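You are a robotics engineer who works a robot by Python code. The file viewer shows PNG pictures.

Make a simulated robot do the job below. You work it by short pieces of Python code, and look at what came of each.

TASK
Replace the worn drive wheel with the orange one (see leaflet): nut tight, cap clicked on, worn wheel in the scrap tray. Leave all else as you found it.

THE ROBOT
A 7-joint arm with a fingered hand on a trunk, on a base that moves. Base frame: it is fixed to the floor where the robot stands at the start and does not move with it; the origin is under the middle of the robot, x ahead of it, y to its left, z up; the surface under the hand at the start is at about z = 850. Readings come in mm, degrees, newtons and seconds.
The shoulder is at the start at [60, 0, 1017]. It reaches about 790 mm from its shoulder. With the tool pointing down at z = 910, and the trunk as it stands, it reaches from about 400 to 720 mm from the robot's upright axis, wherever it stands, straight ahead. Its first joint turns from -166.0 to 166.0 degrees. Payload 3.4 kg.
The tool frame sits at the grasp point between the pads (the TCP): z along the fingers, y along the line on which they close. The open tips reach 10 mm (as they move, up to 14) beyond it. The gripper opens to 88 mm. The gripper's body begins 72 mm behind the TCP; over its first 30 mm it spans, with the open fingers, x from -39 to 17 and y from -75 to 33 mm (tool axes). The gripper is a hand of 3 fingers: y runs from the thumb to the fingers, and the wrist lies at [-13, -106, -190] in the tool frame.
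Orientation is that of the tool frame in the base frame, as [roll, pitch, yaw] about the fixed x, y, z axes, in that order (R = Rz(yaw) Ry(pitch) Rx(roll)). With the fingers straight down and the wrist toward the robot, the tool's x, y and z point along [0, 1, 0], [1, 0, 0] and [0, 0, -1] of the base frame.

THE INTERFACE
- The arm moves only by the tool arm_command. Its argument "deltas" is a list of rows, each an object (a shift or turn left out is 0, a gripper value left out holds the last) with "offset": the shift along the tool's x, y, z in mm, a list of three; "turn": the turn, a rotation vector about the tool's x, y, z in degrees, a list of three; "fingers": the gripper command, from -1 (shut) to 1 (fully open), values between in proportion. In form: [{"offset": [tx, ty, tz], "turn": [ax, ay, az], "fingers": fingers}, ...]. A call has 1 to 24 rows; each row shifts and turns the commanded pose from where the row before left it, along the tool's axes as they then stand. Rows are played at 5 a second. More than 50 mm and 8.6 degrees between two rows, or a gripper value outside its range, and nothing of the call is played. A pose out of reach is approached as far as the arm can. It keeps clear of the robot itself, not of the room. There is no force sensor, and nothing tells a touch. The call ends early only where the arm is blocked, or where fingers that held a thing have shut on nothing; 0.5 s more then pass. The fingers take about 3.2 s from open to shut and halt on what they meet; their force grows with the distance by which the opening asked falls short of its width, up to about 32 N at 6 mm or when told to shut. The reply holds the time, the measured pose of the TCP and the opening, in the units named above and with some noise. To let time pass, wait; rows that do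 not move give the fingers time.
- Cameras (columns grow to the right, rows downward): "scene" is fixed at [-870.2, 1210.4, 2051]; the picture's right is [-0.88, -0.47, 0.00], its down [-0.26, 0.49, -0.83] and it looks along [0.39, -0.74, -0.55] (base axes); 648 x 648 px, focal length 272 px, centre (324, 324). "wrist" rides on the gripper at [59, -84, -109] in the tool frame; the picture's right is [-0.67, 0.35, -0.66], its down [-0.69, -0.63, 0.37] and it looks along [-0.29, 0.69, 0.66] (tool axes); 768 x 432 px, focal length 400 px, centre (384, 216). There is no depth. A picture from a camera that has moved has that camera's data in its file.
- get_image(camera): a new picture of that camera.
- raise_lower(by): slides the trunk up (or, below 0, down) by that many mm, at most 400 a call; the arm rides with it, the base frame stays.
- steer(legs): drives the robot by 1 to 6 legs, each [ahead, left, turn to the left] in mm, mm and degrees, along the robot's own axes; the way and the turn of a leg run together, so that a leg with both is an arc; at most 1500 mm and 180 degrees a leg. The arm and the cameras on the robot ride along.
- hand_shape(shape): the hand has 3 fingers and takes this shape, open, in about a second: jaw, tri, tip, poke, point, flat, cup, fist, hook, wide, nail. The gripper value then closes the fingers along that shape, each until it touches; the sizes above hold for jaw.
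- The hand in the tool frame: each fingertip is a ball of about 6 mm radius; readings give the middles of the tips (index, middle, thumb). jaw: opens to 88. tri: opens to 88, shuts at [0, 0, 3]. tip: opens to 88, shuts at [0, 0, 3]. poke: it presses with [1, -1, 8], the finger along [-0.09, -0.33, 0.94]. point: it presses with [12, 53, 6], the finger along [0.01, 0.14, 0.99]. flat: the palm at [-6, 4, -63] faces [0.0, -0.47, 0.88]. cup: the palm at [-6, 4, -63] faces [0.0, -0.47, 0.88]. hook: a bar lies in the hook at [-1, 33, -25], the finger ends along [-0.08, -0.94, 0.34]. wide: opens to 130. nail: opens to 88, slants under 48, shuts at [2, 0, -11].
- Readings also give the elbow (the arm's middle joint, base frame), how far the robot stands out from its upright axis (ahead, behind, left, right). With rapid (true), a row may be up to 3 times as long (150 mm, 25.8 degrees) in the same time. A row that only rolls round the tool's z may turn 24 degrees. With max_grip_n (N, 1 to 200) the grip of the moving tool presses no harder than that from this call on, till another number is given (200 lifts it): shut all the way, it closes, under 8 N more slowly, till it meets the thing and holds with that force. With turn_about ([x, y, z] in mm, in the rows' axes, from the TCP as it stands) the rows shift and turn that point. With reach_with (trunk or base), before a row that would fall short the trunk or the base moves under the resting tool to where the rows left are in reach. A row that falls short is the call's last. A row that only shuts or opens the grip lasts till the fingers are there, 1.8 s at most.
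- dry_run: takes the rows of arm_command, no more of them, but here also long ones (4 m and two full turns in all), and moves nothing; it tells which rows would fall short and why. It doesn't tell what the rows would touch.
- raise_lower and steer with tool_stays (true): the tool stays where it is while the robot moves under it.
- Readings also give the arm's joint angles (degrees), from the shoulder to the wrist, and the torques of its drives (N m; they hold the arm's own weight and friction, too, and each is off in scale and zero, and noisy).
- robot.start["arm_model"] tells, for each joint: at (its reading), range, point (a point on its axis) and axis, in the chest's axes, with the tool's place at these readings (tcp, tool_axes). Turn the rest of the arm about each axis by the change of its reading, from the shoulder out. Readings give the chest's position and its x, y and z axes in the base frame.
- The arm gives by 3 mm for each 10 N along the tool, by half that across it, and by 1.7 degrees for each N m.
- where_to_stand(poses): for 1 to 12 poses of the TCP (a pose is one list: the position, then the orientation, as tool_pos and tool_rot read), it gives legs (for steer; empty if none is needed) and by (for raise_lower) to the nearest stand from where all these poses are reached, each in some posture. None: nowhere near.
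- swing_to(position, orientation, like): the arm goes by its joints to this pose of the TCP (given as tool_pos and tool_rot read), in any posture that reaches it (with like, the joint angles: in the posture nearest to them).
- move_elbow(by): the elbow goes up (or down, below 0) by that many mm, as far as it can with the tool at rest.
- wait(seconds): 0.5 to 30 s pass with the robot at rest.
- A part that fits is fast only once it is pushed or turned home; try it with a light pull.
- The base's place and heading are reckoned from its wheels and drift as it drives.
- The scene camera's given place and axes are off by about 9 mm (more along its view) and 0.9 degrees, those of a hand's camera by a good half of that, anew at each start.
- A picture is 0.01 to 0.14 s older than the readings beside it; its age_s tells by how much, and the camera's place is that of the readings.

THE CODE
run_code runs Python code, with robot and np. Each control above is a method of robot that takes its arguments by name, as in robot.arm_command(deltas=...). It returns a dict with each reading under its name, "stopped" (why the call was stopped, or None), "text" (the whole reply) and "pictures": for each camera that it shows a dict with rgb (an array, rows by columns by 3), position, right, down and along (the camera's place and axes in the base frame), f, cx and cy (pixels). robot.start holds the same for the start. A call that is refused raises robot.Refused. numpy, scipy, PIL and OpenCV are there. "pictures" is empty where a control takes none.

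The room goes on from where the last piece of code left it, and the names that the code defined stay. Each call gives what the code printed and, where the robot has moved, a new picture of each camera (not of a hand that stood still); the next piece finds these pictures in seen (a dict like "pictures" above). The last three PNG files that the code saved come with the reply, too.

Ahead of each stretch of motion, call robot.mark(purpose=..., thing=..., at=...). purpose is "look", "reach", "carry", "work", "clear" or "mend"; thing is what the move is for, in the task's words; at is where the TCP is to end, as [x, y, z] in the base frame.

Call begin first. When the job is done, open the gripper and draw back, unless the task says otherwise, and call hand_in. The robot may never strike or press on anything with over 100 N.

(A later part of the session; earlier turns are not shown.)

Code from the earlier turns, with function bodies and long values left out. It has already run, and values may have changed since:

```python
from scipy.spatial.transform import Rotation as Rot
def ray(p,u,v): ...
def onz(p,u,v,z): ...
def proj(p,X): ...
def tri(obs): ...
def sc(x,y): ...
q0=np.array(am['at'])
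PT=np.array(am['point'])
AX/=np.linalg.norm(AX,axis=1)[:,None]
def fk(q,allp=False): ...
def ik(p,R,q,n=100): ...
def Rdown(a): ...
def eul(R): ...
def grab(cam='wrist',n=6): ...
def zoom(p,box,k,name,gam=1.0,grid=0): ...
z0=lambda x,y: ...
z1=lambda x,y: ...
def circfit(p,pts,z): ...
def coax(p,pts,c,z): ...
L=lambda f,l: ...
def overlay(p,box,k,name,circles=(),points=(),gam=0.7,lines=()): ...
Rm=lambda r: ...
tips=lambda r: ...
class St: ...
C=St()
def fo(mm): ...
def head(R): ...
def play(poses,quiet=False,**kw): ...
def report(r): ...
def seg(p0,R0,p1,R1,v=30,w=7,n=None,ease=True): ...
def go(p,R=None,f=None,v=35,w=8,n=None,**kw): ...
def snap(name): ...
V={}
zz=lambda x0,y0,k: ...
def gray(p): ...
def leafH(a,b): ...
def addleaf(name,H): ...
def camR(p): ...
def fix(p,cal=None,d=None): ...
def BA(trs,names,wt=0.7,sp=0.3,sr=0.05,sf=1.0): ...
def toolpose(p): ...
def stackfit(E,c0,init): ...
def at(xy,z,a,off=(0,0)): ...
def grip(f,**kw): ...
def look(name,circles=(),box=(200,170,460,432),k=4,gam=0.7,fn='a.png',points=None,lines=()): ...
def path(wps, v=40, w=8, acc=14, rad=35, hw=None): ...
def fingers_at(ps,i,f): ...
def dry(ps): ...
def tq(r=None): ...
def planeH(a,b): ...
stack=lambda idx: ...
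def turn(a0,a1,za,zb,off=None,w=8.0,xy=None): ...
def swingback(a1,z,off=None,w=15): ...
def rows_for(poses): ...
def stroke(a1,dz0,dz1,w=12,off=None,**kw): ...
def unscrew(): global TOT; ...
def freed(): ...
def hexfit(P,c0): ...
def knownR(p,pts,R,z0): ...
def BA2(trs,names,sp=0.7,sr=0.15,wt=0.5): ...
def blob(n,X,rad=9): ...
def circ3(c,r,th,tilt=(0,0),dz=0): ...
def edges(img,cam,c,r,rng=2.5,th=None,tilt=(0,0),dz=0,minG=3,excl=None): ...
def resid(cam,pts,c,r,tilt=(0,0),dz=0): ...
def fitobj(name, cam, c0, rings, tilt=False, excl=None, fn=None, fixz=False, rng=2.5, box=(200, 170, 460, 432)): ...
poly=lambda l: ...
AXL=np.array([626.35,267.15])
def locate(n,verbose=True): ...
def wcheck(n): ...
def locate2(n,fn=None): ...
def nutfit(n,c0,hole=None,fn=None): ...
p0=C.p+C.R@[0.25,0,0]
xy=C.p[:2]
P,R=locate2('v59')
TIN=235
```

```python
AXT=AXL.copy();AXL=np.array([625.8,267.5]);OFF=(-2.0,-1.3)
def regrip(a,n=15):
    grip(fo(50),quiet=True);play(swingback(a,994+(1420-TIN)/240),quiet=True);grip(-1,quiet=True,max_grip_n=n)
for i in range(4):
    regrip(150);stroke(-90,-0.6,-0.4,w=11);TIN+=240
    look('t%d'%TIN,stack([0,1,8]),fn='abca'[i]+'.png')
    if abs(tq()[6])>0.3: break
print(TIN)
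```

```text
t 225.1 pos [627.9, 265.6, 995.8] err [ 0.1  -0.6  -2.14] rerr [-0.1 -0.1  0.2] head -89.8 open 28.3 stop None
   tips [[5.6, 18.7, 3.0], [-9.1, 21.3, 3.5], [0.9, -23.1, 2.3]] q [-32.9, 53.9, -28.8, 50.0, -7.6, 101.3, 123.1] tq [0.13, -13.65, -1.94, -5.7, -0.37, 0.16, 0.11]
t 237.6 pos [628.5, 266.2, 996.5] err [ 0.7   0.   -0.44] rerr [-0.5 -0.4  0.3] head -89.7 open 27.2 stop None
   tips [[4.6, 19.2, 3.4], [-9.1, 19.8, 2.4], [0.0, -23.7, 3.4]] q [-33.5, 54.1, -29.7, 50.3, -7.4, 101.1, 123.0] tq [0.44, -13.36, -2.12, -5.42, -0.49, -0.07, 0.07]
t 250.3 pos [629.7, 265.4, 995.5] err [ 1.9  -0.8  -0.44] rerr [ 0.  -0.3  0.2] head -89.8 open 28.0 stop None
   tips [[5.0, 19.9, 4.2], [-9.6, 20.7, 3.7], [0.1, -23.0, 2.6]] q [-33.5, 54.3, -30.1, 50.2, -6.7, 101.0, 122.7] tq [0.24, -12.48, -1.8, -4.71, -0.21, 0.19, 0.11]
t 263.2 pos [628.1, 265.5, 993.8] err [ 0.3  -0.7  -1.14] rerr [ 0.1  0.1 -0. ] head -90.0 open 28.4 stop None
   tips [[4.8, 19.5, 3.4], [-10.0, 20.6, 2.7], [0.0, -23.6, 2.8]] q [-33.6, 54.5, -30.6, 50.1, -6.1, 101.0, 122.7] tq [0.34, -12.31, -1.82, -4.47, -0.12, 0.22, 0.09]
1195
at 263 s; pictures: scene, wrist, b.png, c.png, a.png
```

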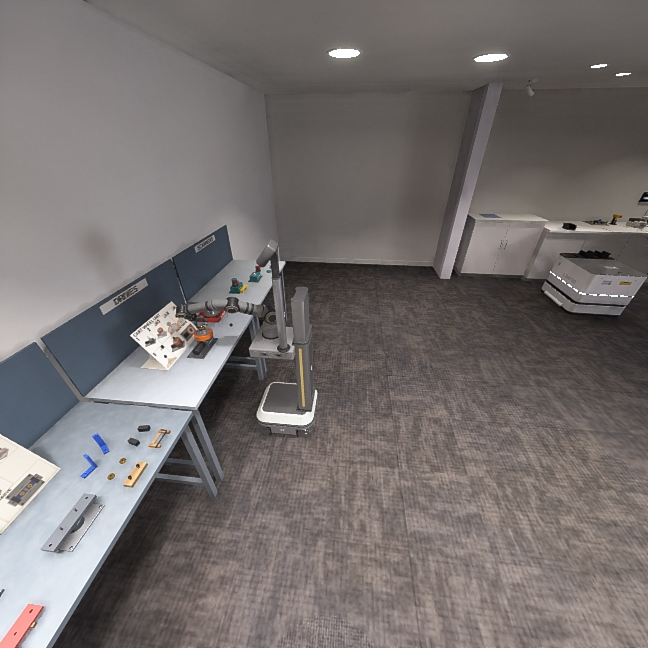

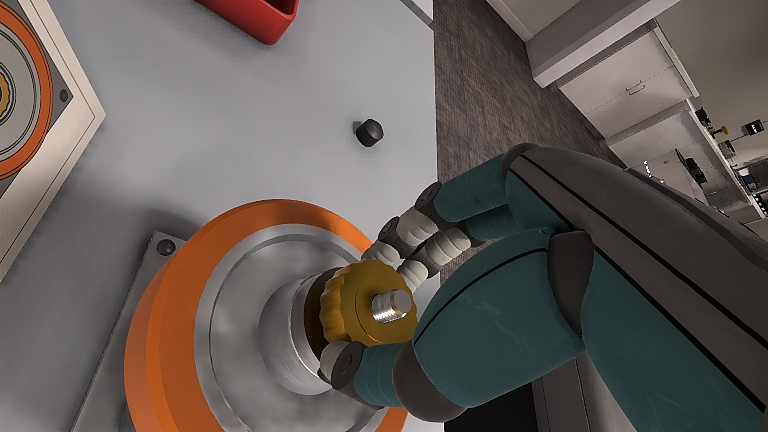

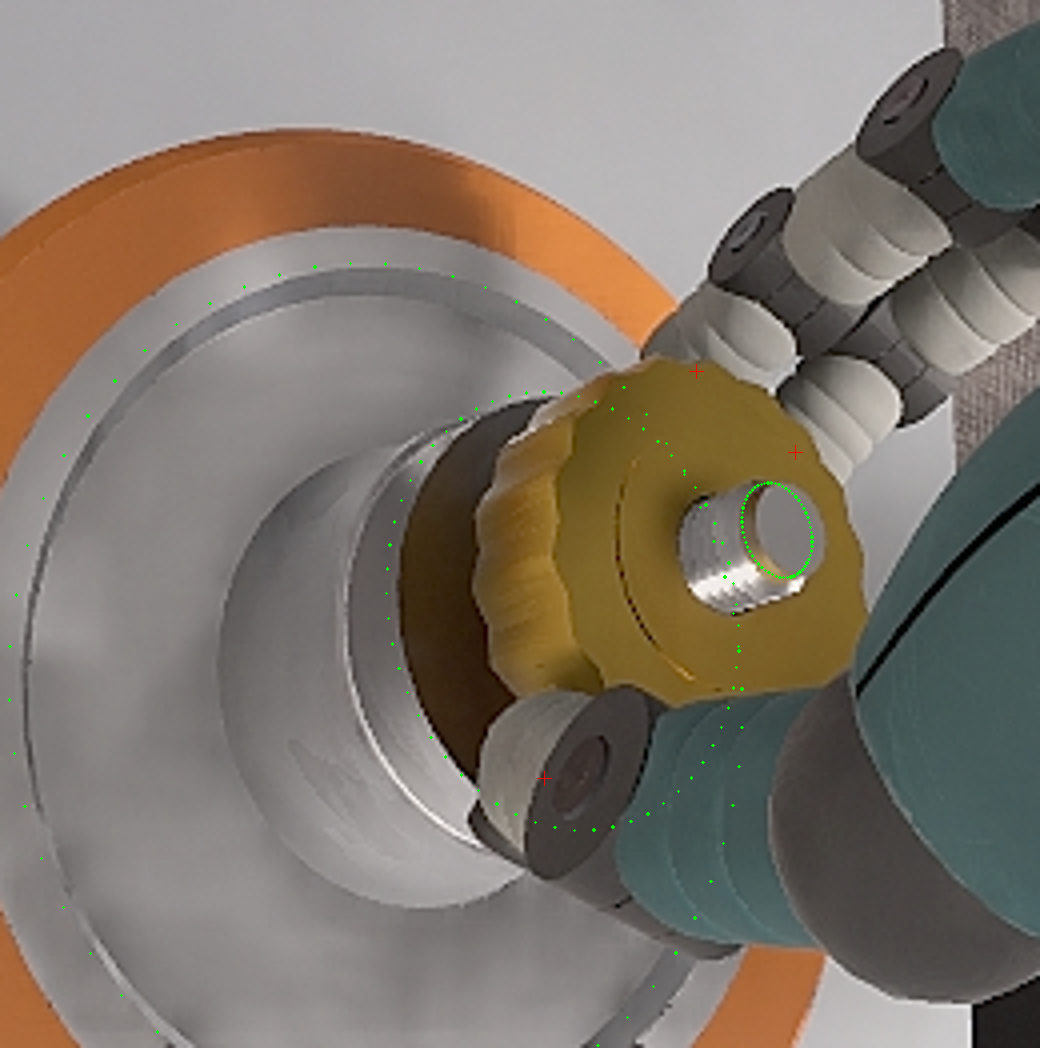

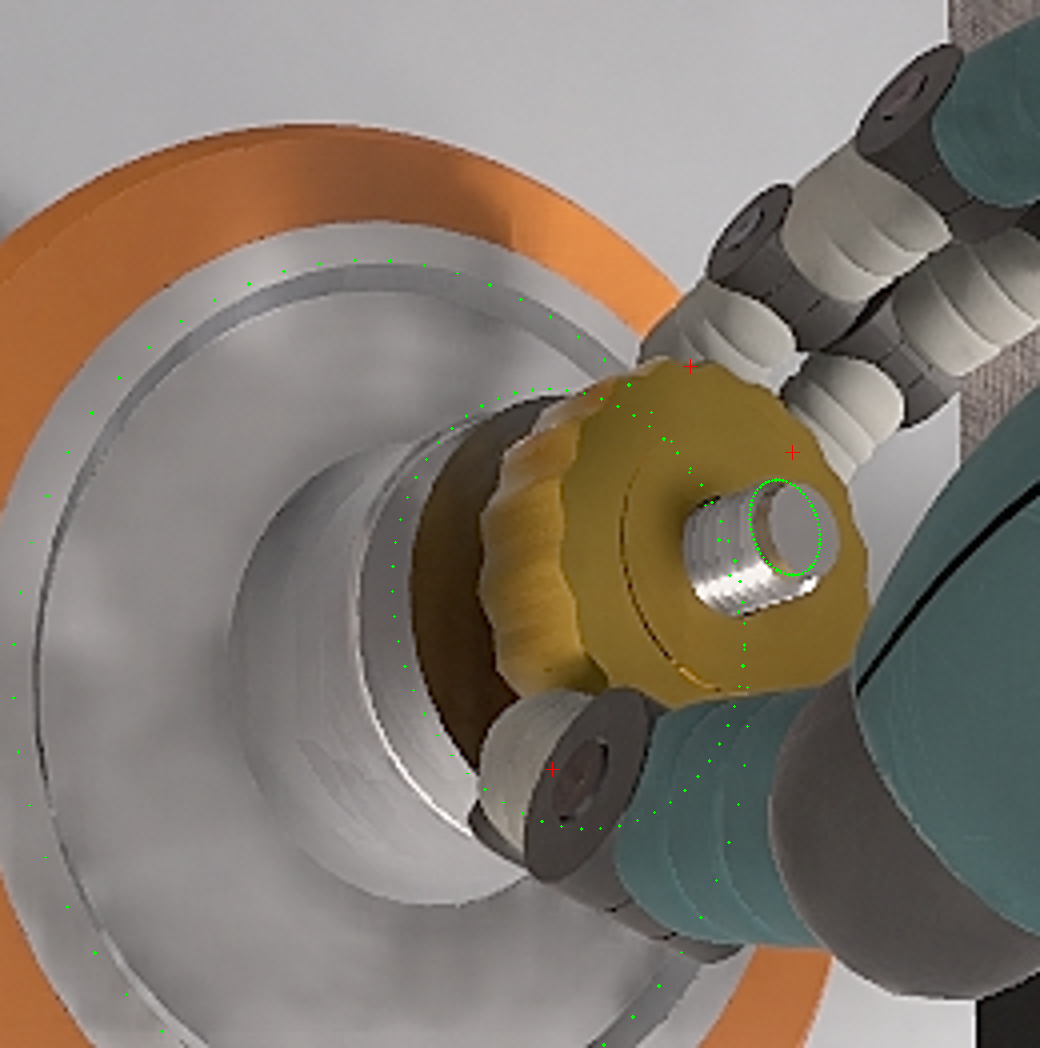

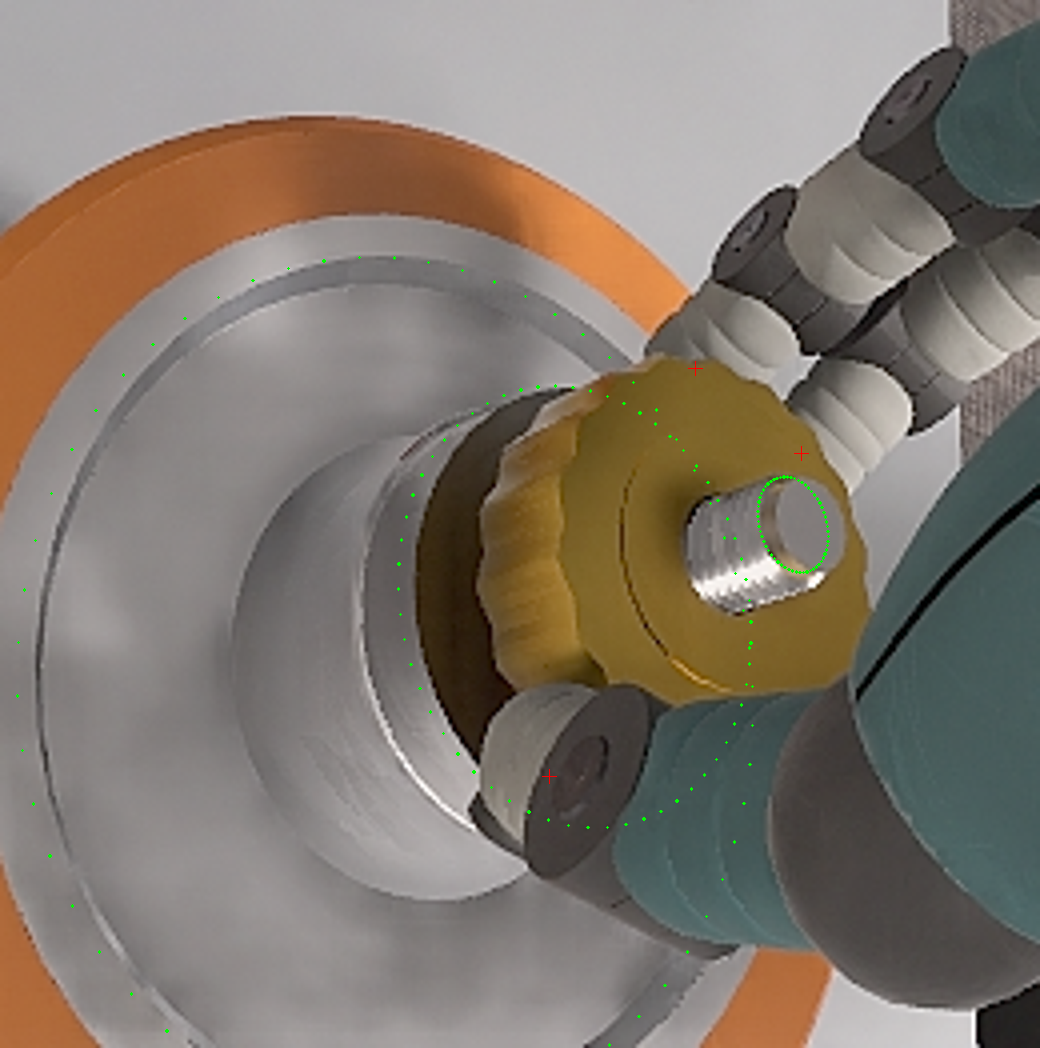

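```python
regrip(152,22)
look('t0',fn='c.png')
stroke(-45,-0.6,-0.3,w=11);TIN+=197
look('t1',fn='b.png')
def small(a1):
    piv=C.p+C.R@np.r_[OFF,0]
    return play(turn(C.h,a1,piv[2],piv[2]-0.05,xy=piv[:2],w=6))
for a in(-70,-95):
    if abs(tq()[6])>0.3: break
    TIN+=C.h-a;small(a)
look('t2',stack([0,1,8]),fn='a.png');print(TIN)
```

```text
t 275.1 pos [629.8, 267.2, 993.4] err [ 1.67 -0.79 -0.64] rerr [-0.  -0.  -0.1] head -45.1 open 27.2 stop None
   tips [[4.6, 19.0, 3.3], [-9.8, 20.0, 3.0], [-0.9, -22.6, 2.1]] q [-45.5, 34.5, -32.1, 84.3, -21.6, 64.5, 95.7] tq [0.87, -10.22, -2.41, -5.01, -0.51, 0.15, 0.11]
t 276.8 pos [629.0, 265.2, 993.1] err [ 0.88 -1.76 -0.89] rerr [-0.06 -0.13  0.1 ] head -69.9 open 26.8 stop None
   tips [[3.7, 20.1, 2.9], [-9.8, 20.0, 3.0], [-0.9, -22.6, 2.1]] q [-41.3, 45.6, -33.2, 67.1, -12.3, 84.2, 109.5] tq [0.66, -12.0, -2.83, -4.78, -0.53, 0.61, 0.04]
t 278.7 pos [630.1, 266.2, 992.7] err [ 2.42  0.17 -1.24] rerr [0.  0.  0.4] head -94.6 open 26.0 stop None
   tips [[6.6, 19.3, 2.7], [-8.6, 20.7, 2.5], [-3.3, -22.1, 2.8]] q [-32.8, 57.6, -33.3, 45.6, -2.0, 104.7, 124.9] tq [0.27, -13.54, -2.09, -4.24, -0.26, 0.82, 0.17]
1442
at 279 s; pictures: scene, wrist, c.png, b.png, a.png
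```

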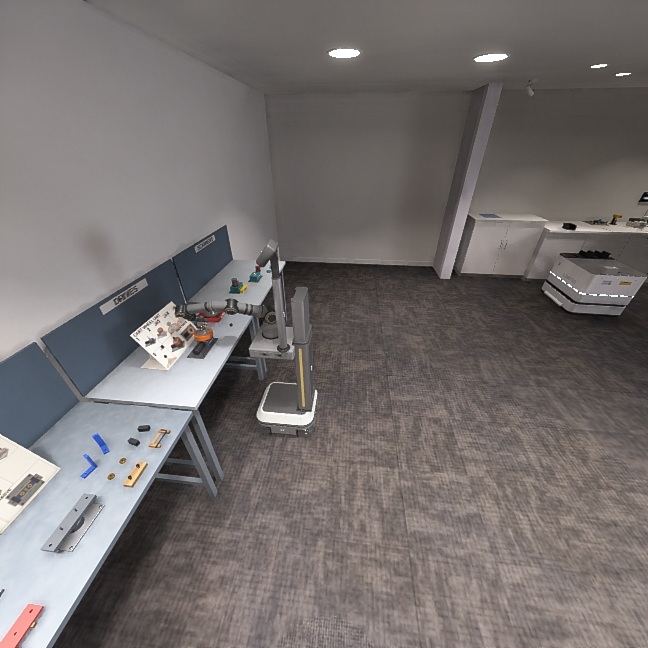

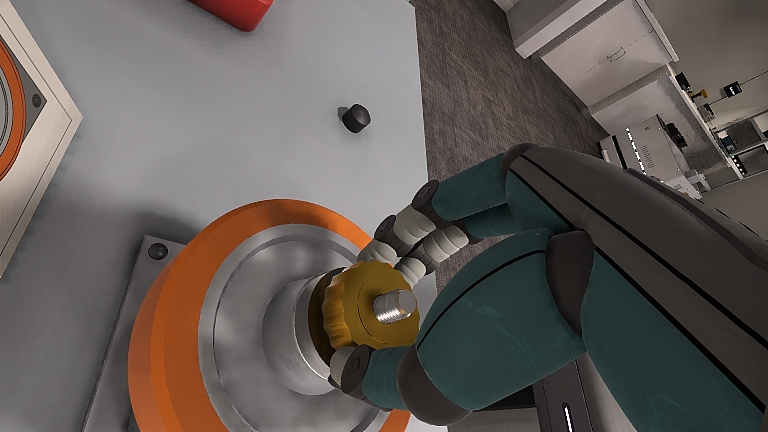

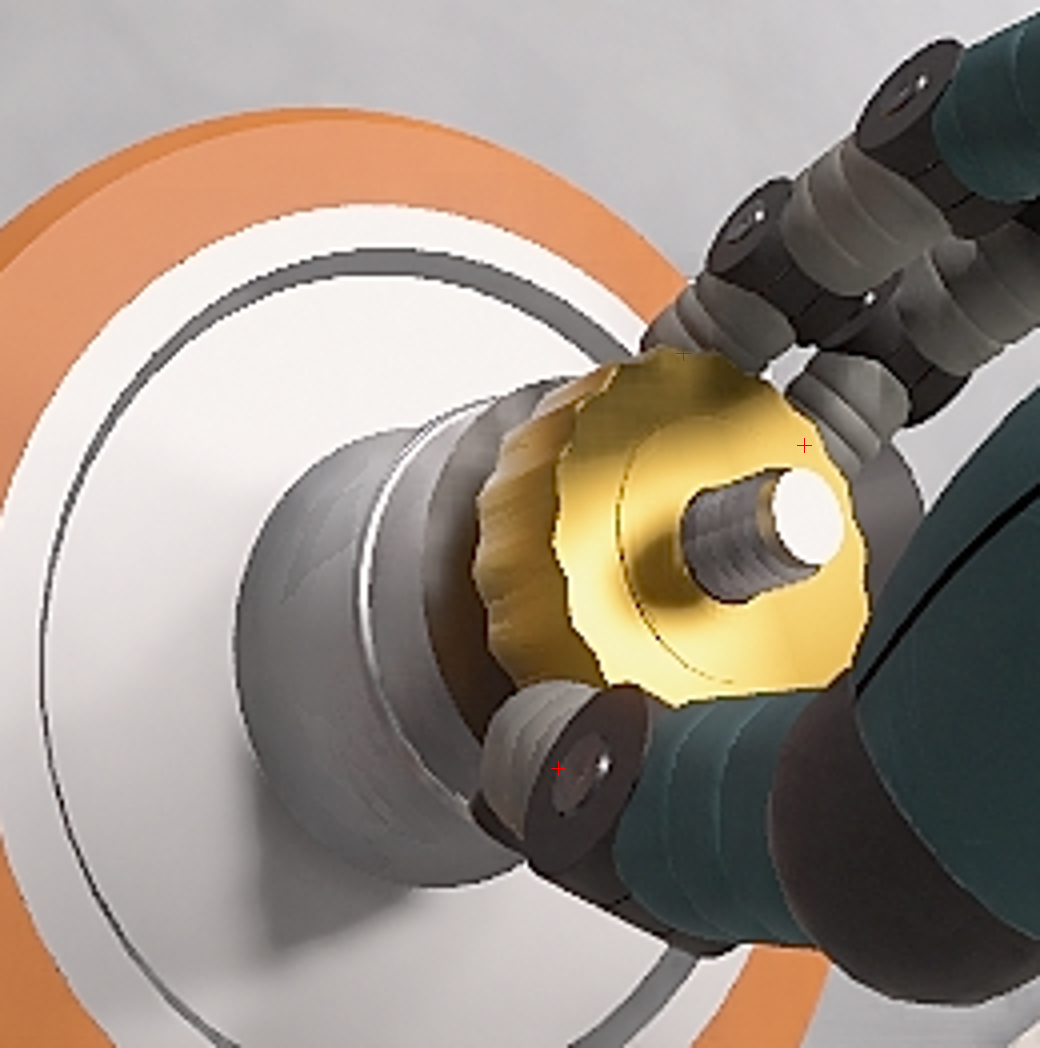

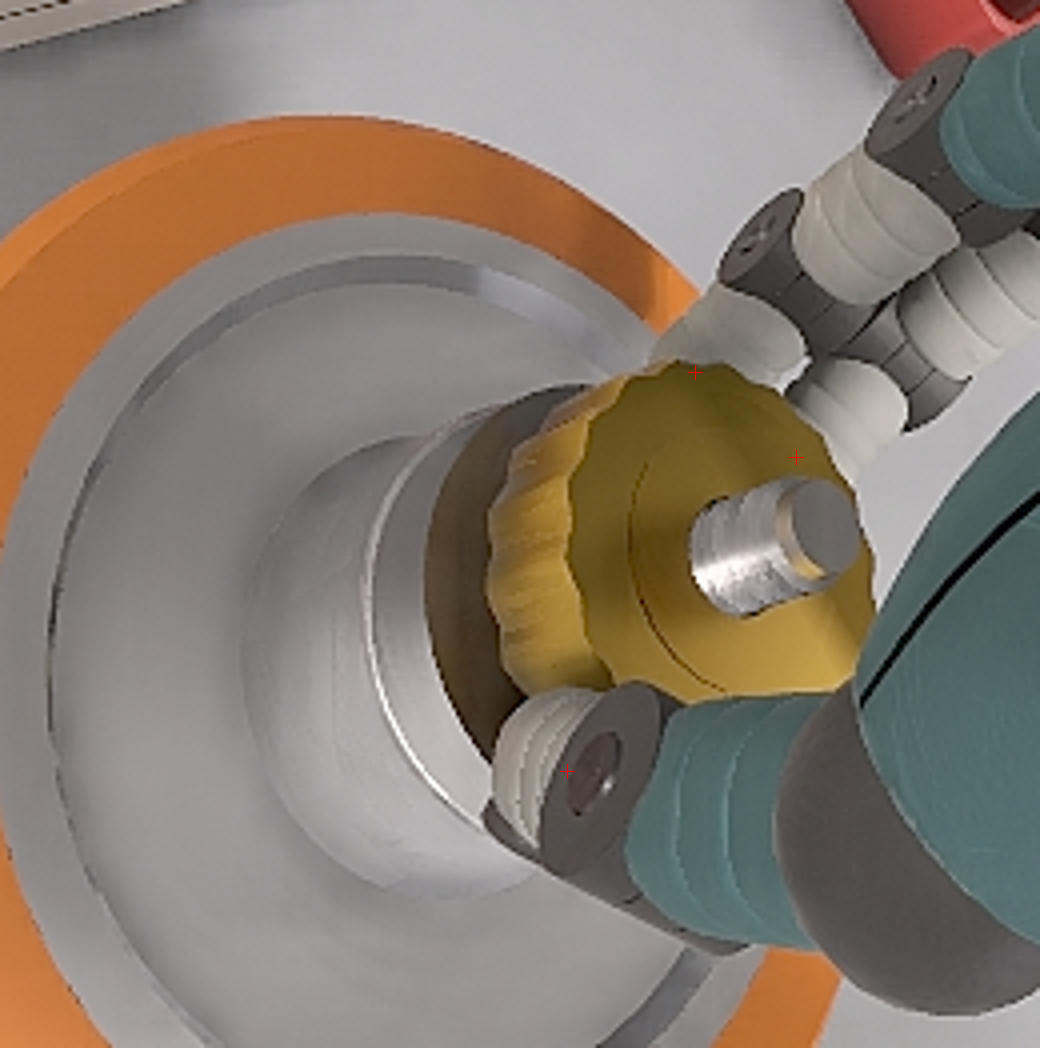

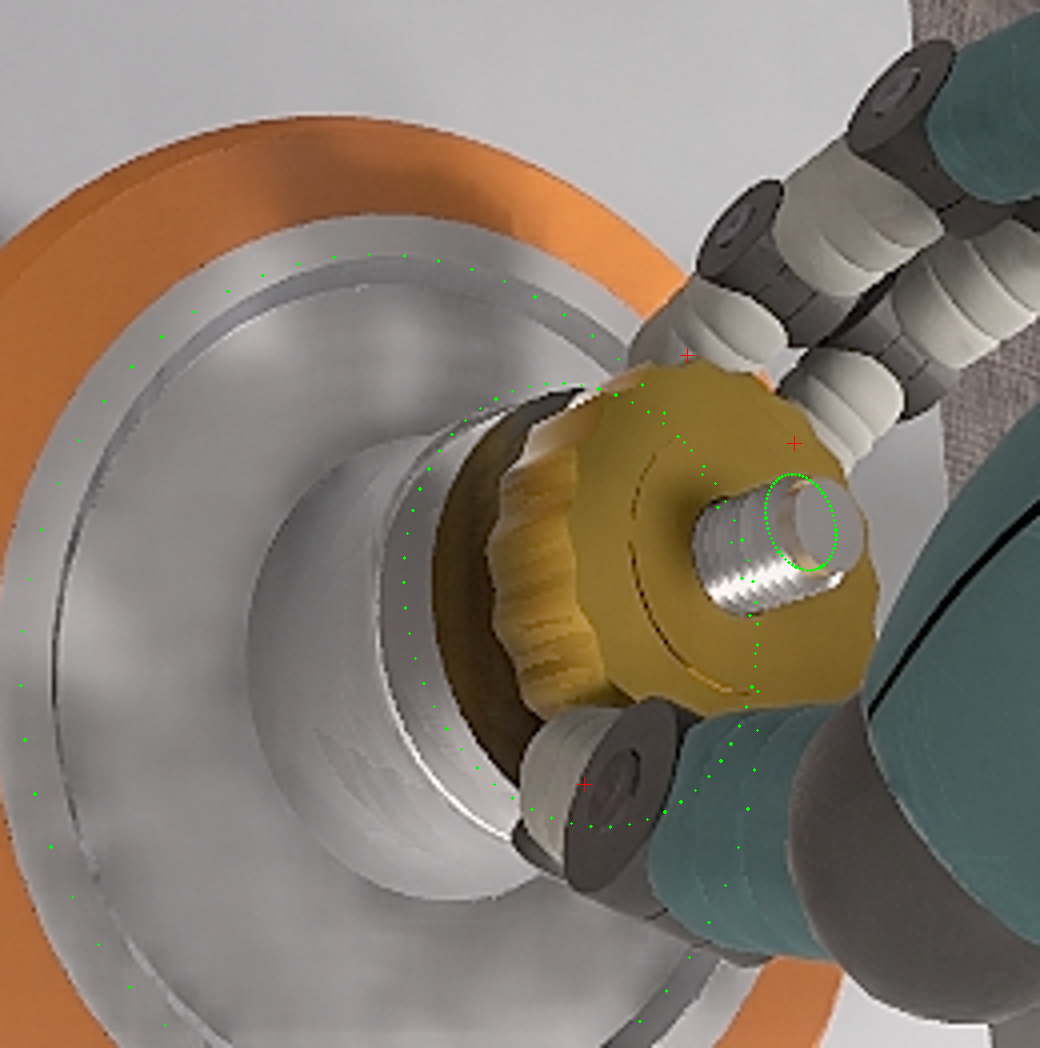

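```python
def phase(n):
    r=V[n]['r'];z=r['tool_pos'][2]
    P,R=locate2(n) if n not in('v11','v12') else (np.array(r['tool_pos']),Rm(r))
    c=R.T@(np.r_[AXT,997.9]-P)
    x=nutfit(n,c);print('   world flute phase %.1f'%((head(Rm(r))+90-np.degrees(x[3])/18)%20),'top z %.1f'%(P[2]-x[2]))
phase('v11');phase('t1');phase('t2')
TIN=1420
grip(fo(50),quiet=True);play(swingback(-15,994.3),quiet=True);look('t3',fn='c.png');phase('t3')
grip(-1,max_grip_n=28)
small(-30);look('t4',fn='b.png');phase('t4')
```

```text
v11 [-2.15 -1.16 -2.68  2.1   5.18] 0.049 hole px [377.17 310.26]
   world flute phase 13.4 top z 998.5
t1 dev [ 1.05  1.38 -1.7  -0.07 -0.18 -0.  ] 123 0.03381013689624268
t1 [-2.87 -0.92 -5.74  6.64  5.43] 0.045 hole px [384.39 309.05]
   world flute phase 3.8 top z 998.1
t2 dev [ 2.35  0.9  -1.36 -0.   -0.26 -0.  ] 124 0.037727040243481724
t2 [-3.03 -0.59 -5.66  3.23  5.25] 0.079 hole px [384.88 308.64]
   world flute phase 5.1 top z 998.2
t3 dev [-0.59  0.84  2.44  0.23  1.27  0.  ] 120 0.054014946797959595
t3 [-2.13 -0.48 -4.28  3.42  5.05] 0.043 hole px [380.73 307.72]
   world flute phase 4.1 top z 1001.0
t 284.2 pos [628.3, 269.0, 993.7] err [ 0.73 -0.1  -0.6 ] rerr [-0.08 -0.29 -0.2 ] head -15.2 open 27.2 stop None
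   tips [[5.0, 18.8, 2.8], [-9.1, 18.4, 3.4], [0.8, -22.6, 2.2]] q [-44.8, 22.7, -29.9, 100.1, -29.6, 42.1, 76.0] tq [0.96, -9.77, -2.04, -5.25, -0.5, -0.09, -0.08]
t 285.7 pos [630.5, 270.3, 993.2] err [ 2.57  1.72 -1.05] rerr [-0.06 -0.31  0.6 ] head -29.4 open 22.5 stop None
   tips [[5.9, 16.7, 2.7], [-9.4, 19.4, 4.1], [-6.2, -22.8, 1.8]] q [-46.2, 28.3, -31.4, 92.9, -26.5, 52.6, 86.4] tq [1.99, -9.24, -3.72, -3.44, -0.71, 1.58, 0.02]
t4 dev [ 2.15  3.12 -1.1  -0.05 -0.37  0.  ] 120 0.041379574226123594
t4 [-5.29 -1.07 -4.44 -0.9   5.1 ] 0.061 hole px [386.41 314.43]
   world flute phase 3.5 top z 997.6
at 286 s; pictures: scene, wrist, c.png, b.png
```

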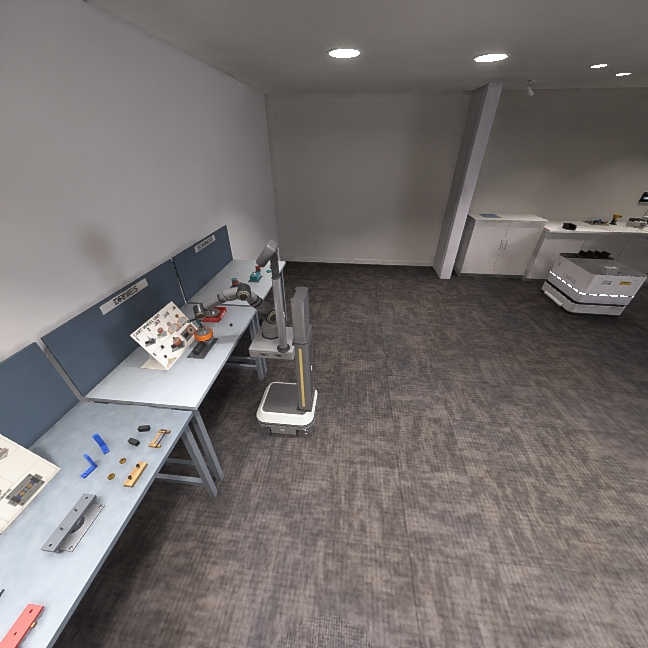

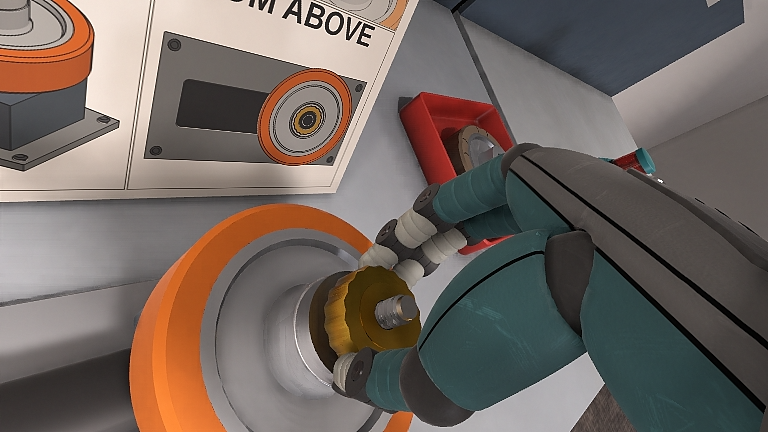

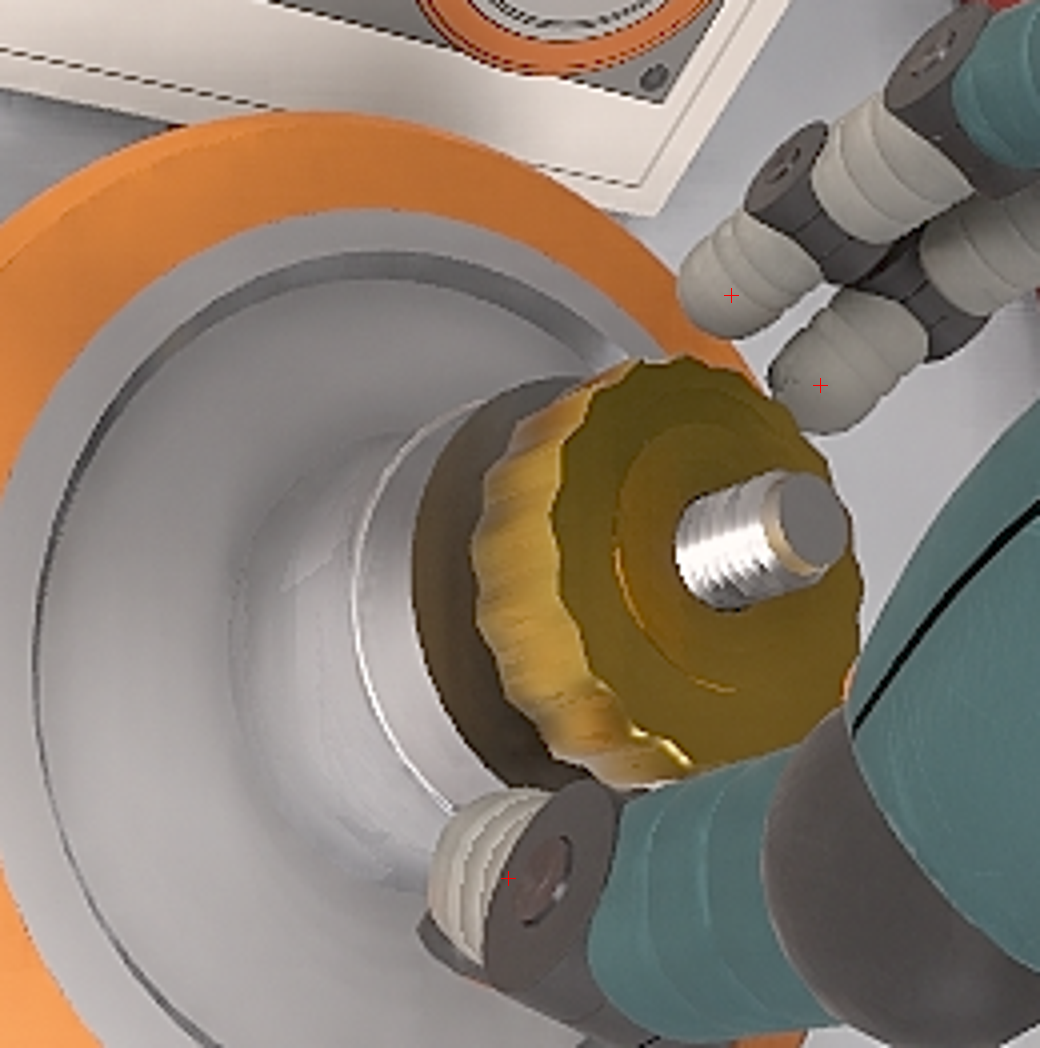

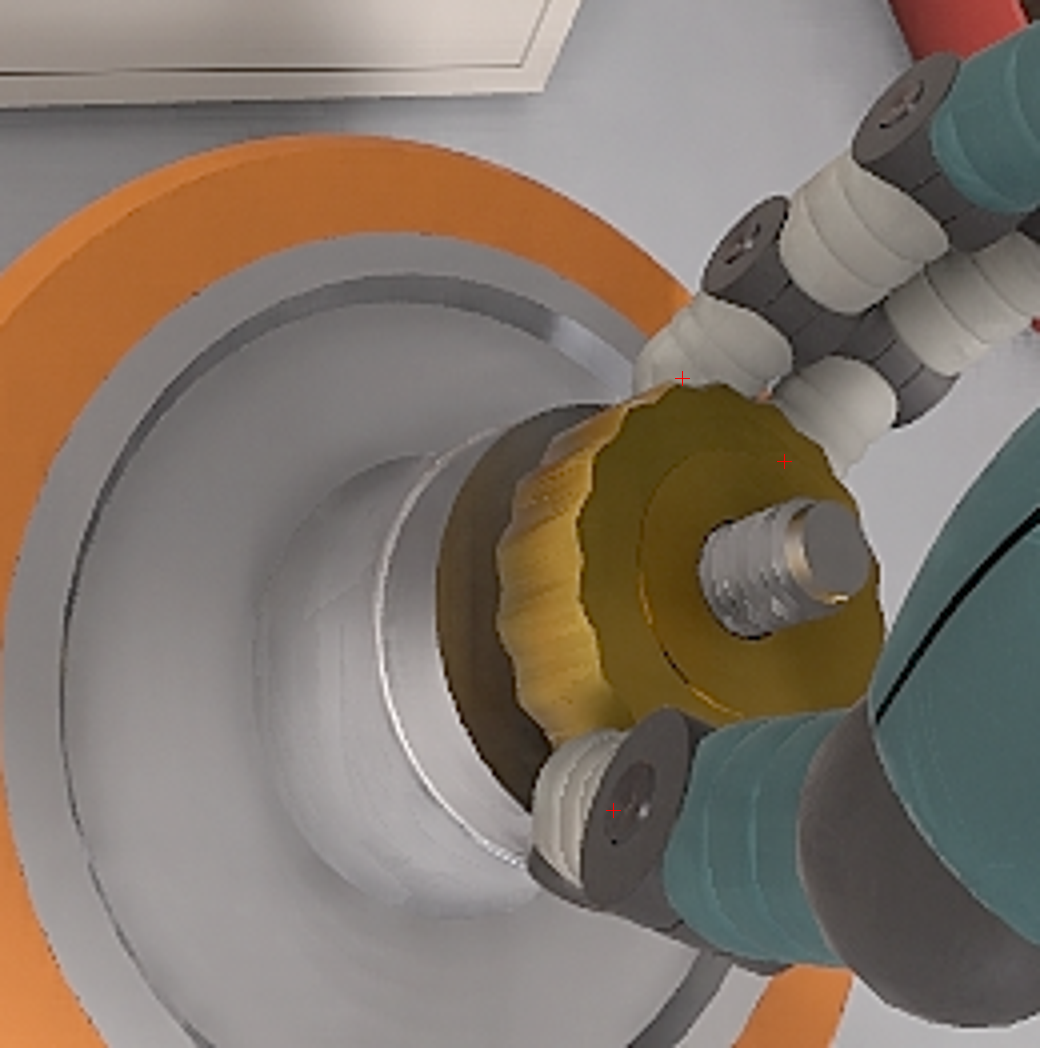

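```python
def links(q):
    R=np.eye(3);t=np.zeros(3);out=[]
    for i in range(7):
        Ri=Rot.from_rotvec(AX[i]*np.radians(q[i]-q0[i])).as_matrix()
        t=R@(PT[i]-Ri@PT[i])+t;R=R@Ri;out.append(R.copy())
    return out
def greg(q):
    P,R,pt,ax=fk(q,True);Rs=links(q);Y=np.zeros((7,21+7))
    for i in range(7):
        for j in range(i,7): Y[i,3*j:3*j+3]=np.cross([0,0,1.],ax[i])@Rs[j]
        Y[i,21+i]=1
    return Y
free=['v1','v2','v3','v4','v6','v7','v9','v10','v11','v15','v16','v26','v27','v37','v38','v39','v40','v46','v53','v54','t3']
Y=np.vstack([greg(V[n]['r']['joint angles']) for n in free]);T=np.concatenate([V[n]['r']['joint torques'] for n in free])
sg=np.array([.25,.4,.2,.25,.05,.05,.025]);Wt=np.tile(1/sg,len(free))
th_=np.linalg.lstsq(Y*Wt[:,None],T*Wt,rcond=1e-3)[0];print((T-Y@th_).reshape(-1,7).std(0))
def wrench(r):
    q=r['joint angles'];P,R,pt,ax=fk(q,True);J=np.c_[np.cross(ax,(P-pt)/1000),ax]
    d=np.array(r['joint torques'])-greg(q)@th_
    A=np.vstack([J/sg[:,None],np.diag([0,0,0,1/.08,1/.08,0])]);w=np.linalg.lstsq(A,np.r_[d/sg,np.zeros(6)],rcond=None)[0]
    CA=np.array(r['chest axes']).T;return np.r_[CA@w[:3],CA@w[3:]]
for n in('v13','v14','v17','v21','v35','v45','t955','t1195','t1','t2','t3','t4'): print(n,wrench(V[n]['r']))
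```

```text
[0.25 0.3  0.17 0.23 0.03 0.06 0.03]
v13 [-1.09 -4.23  1.91  0.05  0.03  0.1 ]
v14 [ 4.64  0.43  0.27 -0.05 -0.01  0.13]
v17 [ 3.6   3.54  3.79 -0.05 -0.01  0.13]
v21 [ 3.94  1.12  4.74 -0.03 -0.    0.12]
v35 [-1.08 -0.89  8.71  0.03  0.02  0.06]
v45 [ 0.18 -1.15 -4.42 -0.07  0.01 -0.05]
t955 [ 0.14  0.42 -0.37 -0.    0.01 -0.14]
t1195 [-0.05  0.2  -0.97  0.02  0.03 -0.14]
t1 [ 0.52 -0.69  0.59 -0.    0.04 -0.14]
t2 [-1.91 -0.71  1.14  0.01  0.01 -0.25]
t3 [-0.12 -0.1   0.09  0.03  0.01  0.07]
t4 [-3.14 -6.23  2.42 -0.04  0.   -0.28]
at 286 s; pictures: none, as the robot has not moved
```

```python
small(-50);look('t5',fn='b.png');phase('t5');print(wrench(C.last))
```

```text
t 287.4 pos [630.6, 270.2, 993.8] err [ 2.43  2.41 -0.4 ] rerr [-0.16 -0.27  1.1 ] head -48.9 open 22.5 stop None
   tips [[4.7, 15.5, 3.2], [-8.3, 21.0, 4.3], [-4.0, -23.1, 2.4]] q [-45.0, 36.7, -32.5, 81.0, -19.9, 67.8, 97.6] tq [1.67, -11.2, -4.12, -2.21, -0.67, 2.2, 0.25]
t5 dev [ 3.84  3.36 -1.03  0.13 -0.37 -0.  ] 119 0.04565243121368212
t5 [-6.43 -0.88 -4.59  3.17  5.21] 0.067 hole px [388.99 315.89]
   world flute phase 11.0 top z 997.8
[-5.36 -6.9   2.78 -0.01 -0.05 -0.54]
at 287 s; pictures: scene, wrist, b.png
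```

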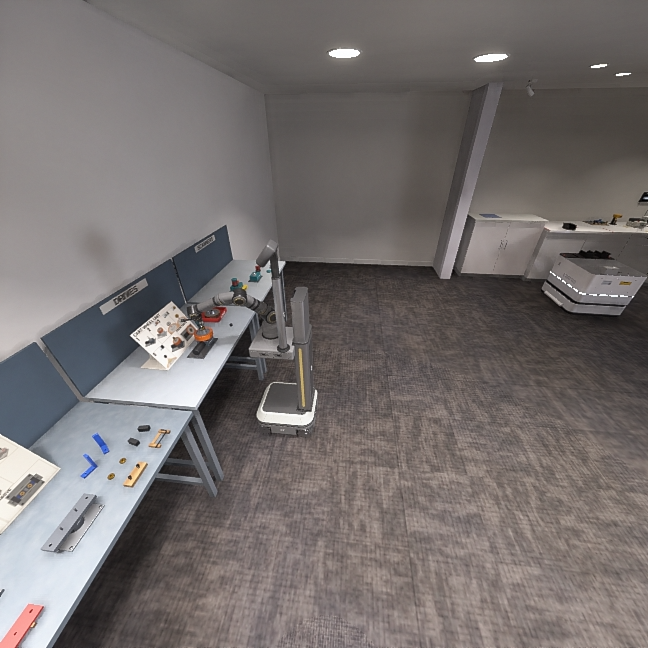

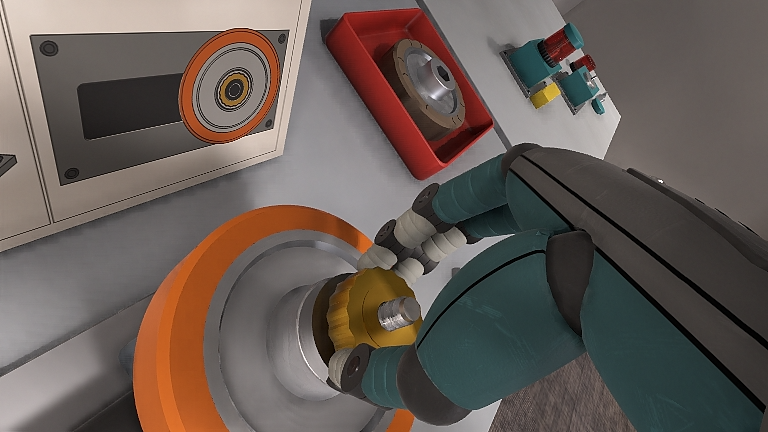

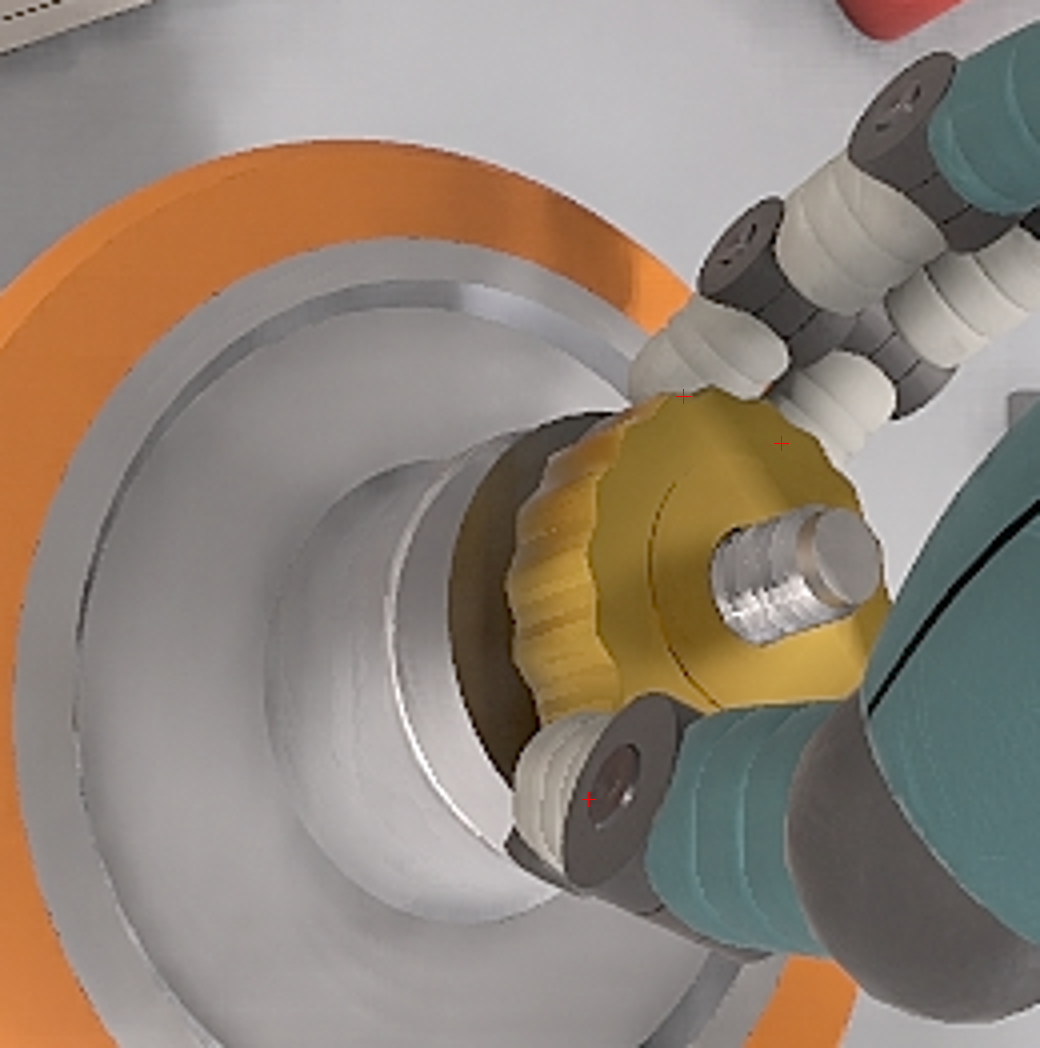

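```python
small(-66);look('t6',fn='b.png');phase('t6');print(wrench(C.last))
```

```text
t 289.6 pos [640.6, 258.4, 995.8] err [12.44 -8.73  1.65] rerr [-0.12 -0.71 -0.3 ] head -66.3 open 12.4 stop stopped in row 4: the held thing left the tool; the commanded pose is now the measured one
   tips [[3.8, 11.4, 3.5], [-8.6, 11.8, 3.1], [9.9, 0.9, -3.8]] q [-41.2, 44.2, -33.7, 69.2, -14.0, 80.7, 106.5] tq [-5.02, -10.48, 2.36, -4.1, 1.84, 1.19, -0.49]
Traceback (most recent call last):
  File "code71", line 2, in <module>
    small(-66);look('t6',fn='b.png');phase('t6');print(wrench(C.last))
    ~~~~~^^^^^
  File "code67", line 8, in small
    return play(turn(C.h,a1,piv[2],piv[2]-0.05,xy=piv[:2],w=6))
  File "code9", line 24, in play
    if r['stopped']: raise RuntimeError(r['text'])
                     ^^^^^^^^^^^^^^^^^^^^^^^^^^^^^
RuntimeError: time: 289.6
tool_pos: [640.6, 258.4, 995.8]
tool_rot: [179.6, -0.6, 23.7]
opening: 12.4
shape: jaw
fingertips: [[3.8, 11.4, 3.5], [-8.6, 11.8, 3.1], [9.9, 0.9, -3.8]]
joint angles: [-41.2, 44.2, -33.7, 69.2, -14.0, 80.7, 106.5]
joint torques: [-5.02, -10.48, 2.36, -4.1, 1.84, 1.19, -0.49]
elbow: [326.3, 177.3, 1246.3]
joints allow a turn about the tool's z of: [40.0, -90.0]
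trunk travel left (down, up): [-551.0, 39.0]
robot x, y, heading: [165.4, -12.0, 23.0]
stands out: [617.0, 264.0, 269.0, 277.0]
chest position: [167.8, -16.4, 1078.8]
chest axes: [[0.9218, 0.3876, -0.001], [-0.3876, 0.9218, 0.0005], [0.0011, 0.0, 1.0]]
stopped in row 4: the held thing left the tool; the commanded pose is now the measured one
at 290 s; pictures: scene, wrist
```

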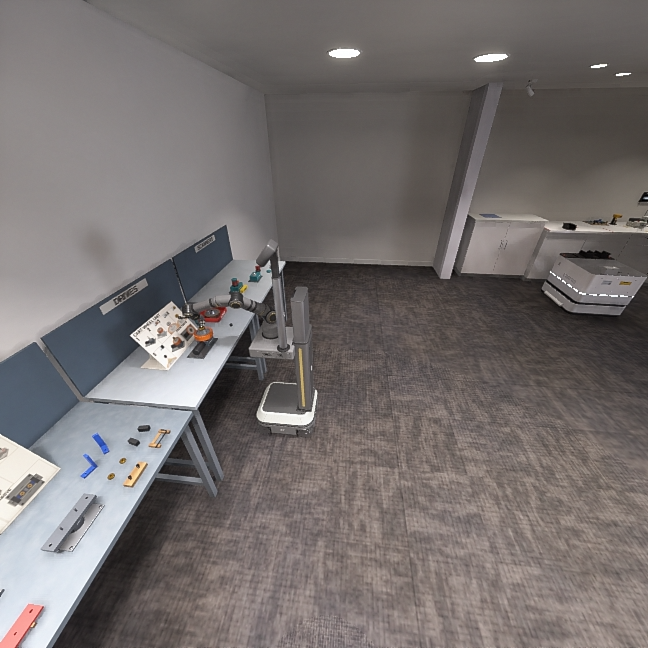

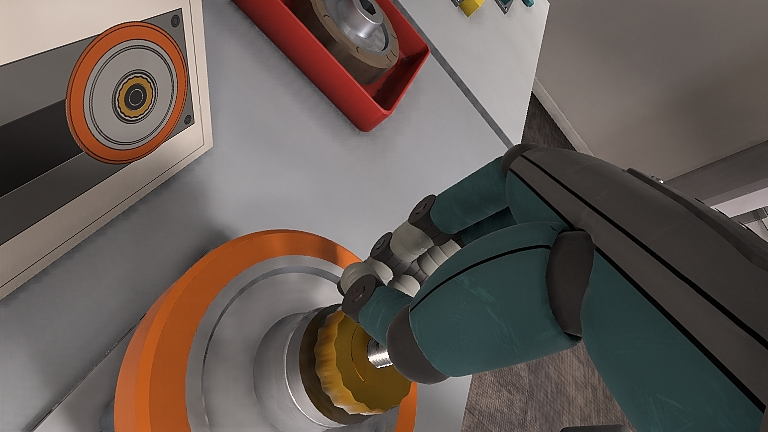

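```python
r=C.last;print(wrench(r))
C.p=np.array(r['tool_pos'],float);C.R=Rm(r);C.h=head(C.R)
look('t6',fn='b.png')
robot.mark(purpose="mend",thing="nut",at=[641,260,1022])
p0=C.p.copy();ex=C.R[:,0]
play([[p0+ex*2+[0,0,4],C.R,None],[p0+ex*3+[0,0,12],Rdown(-66.3),None],[p0+ex*3+[0,0,21],Rdown(-66.3),fo(50)],[p0+ex*2+[0,0,27],Rdown(-66.3),None]])
look('t7',stack([0,1,8]),fn='a.png',box=(160,170,460,432))
```

```text
[-11.58   5.06  -1.44   0.     0.03   0.14]
t 291.1 pos [637.3, 264.0, 1022.0] err [-5.13  4.8  -0.82] rerr [-0.05 -0.13  0.7 ] head -65.6 open 49.0 stop None
   tips [[4.8, 30.9, 3.1], [-8.9, 30.7, 2.9], [0.3, -32.0, 3.7]] q [-40.7, 43.2, -33.7, 65.5, -13.9, 84.8, 104.0] tq [0.16, -11.95, -2.2, -4.86, -0.4, 0.17, 0.01]
at 291 s; pictures: scene, wrist, b.png, a.png
```

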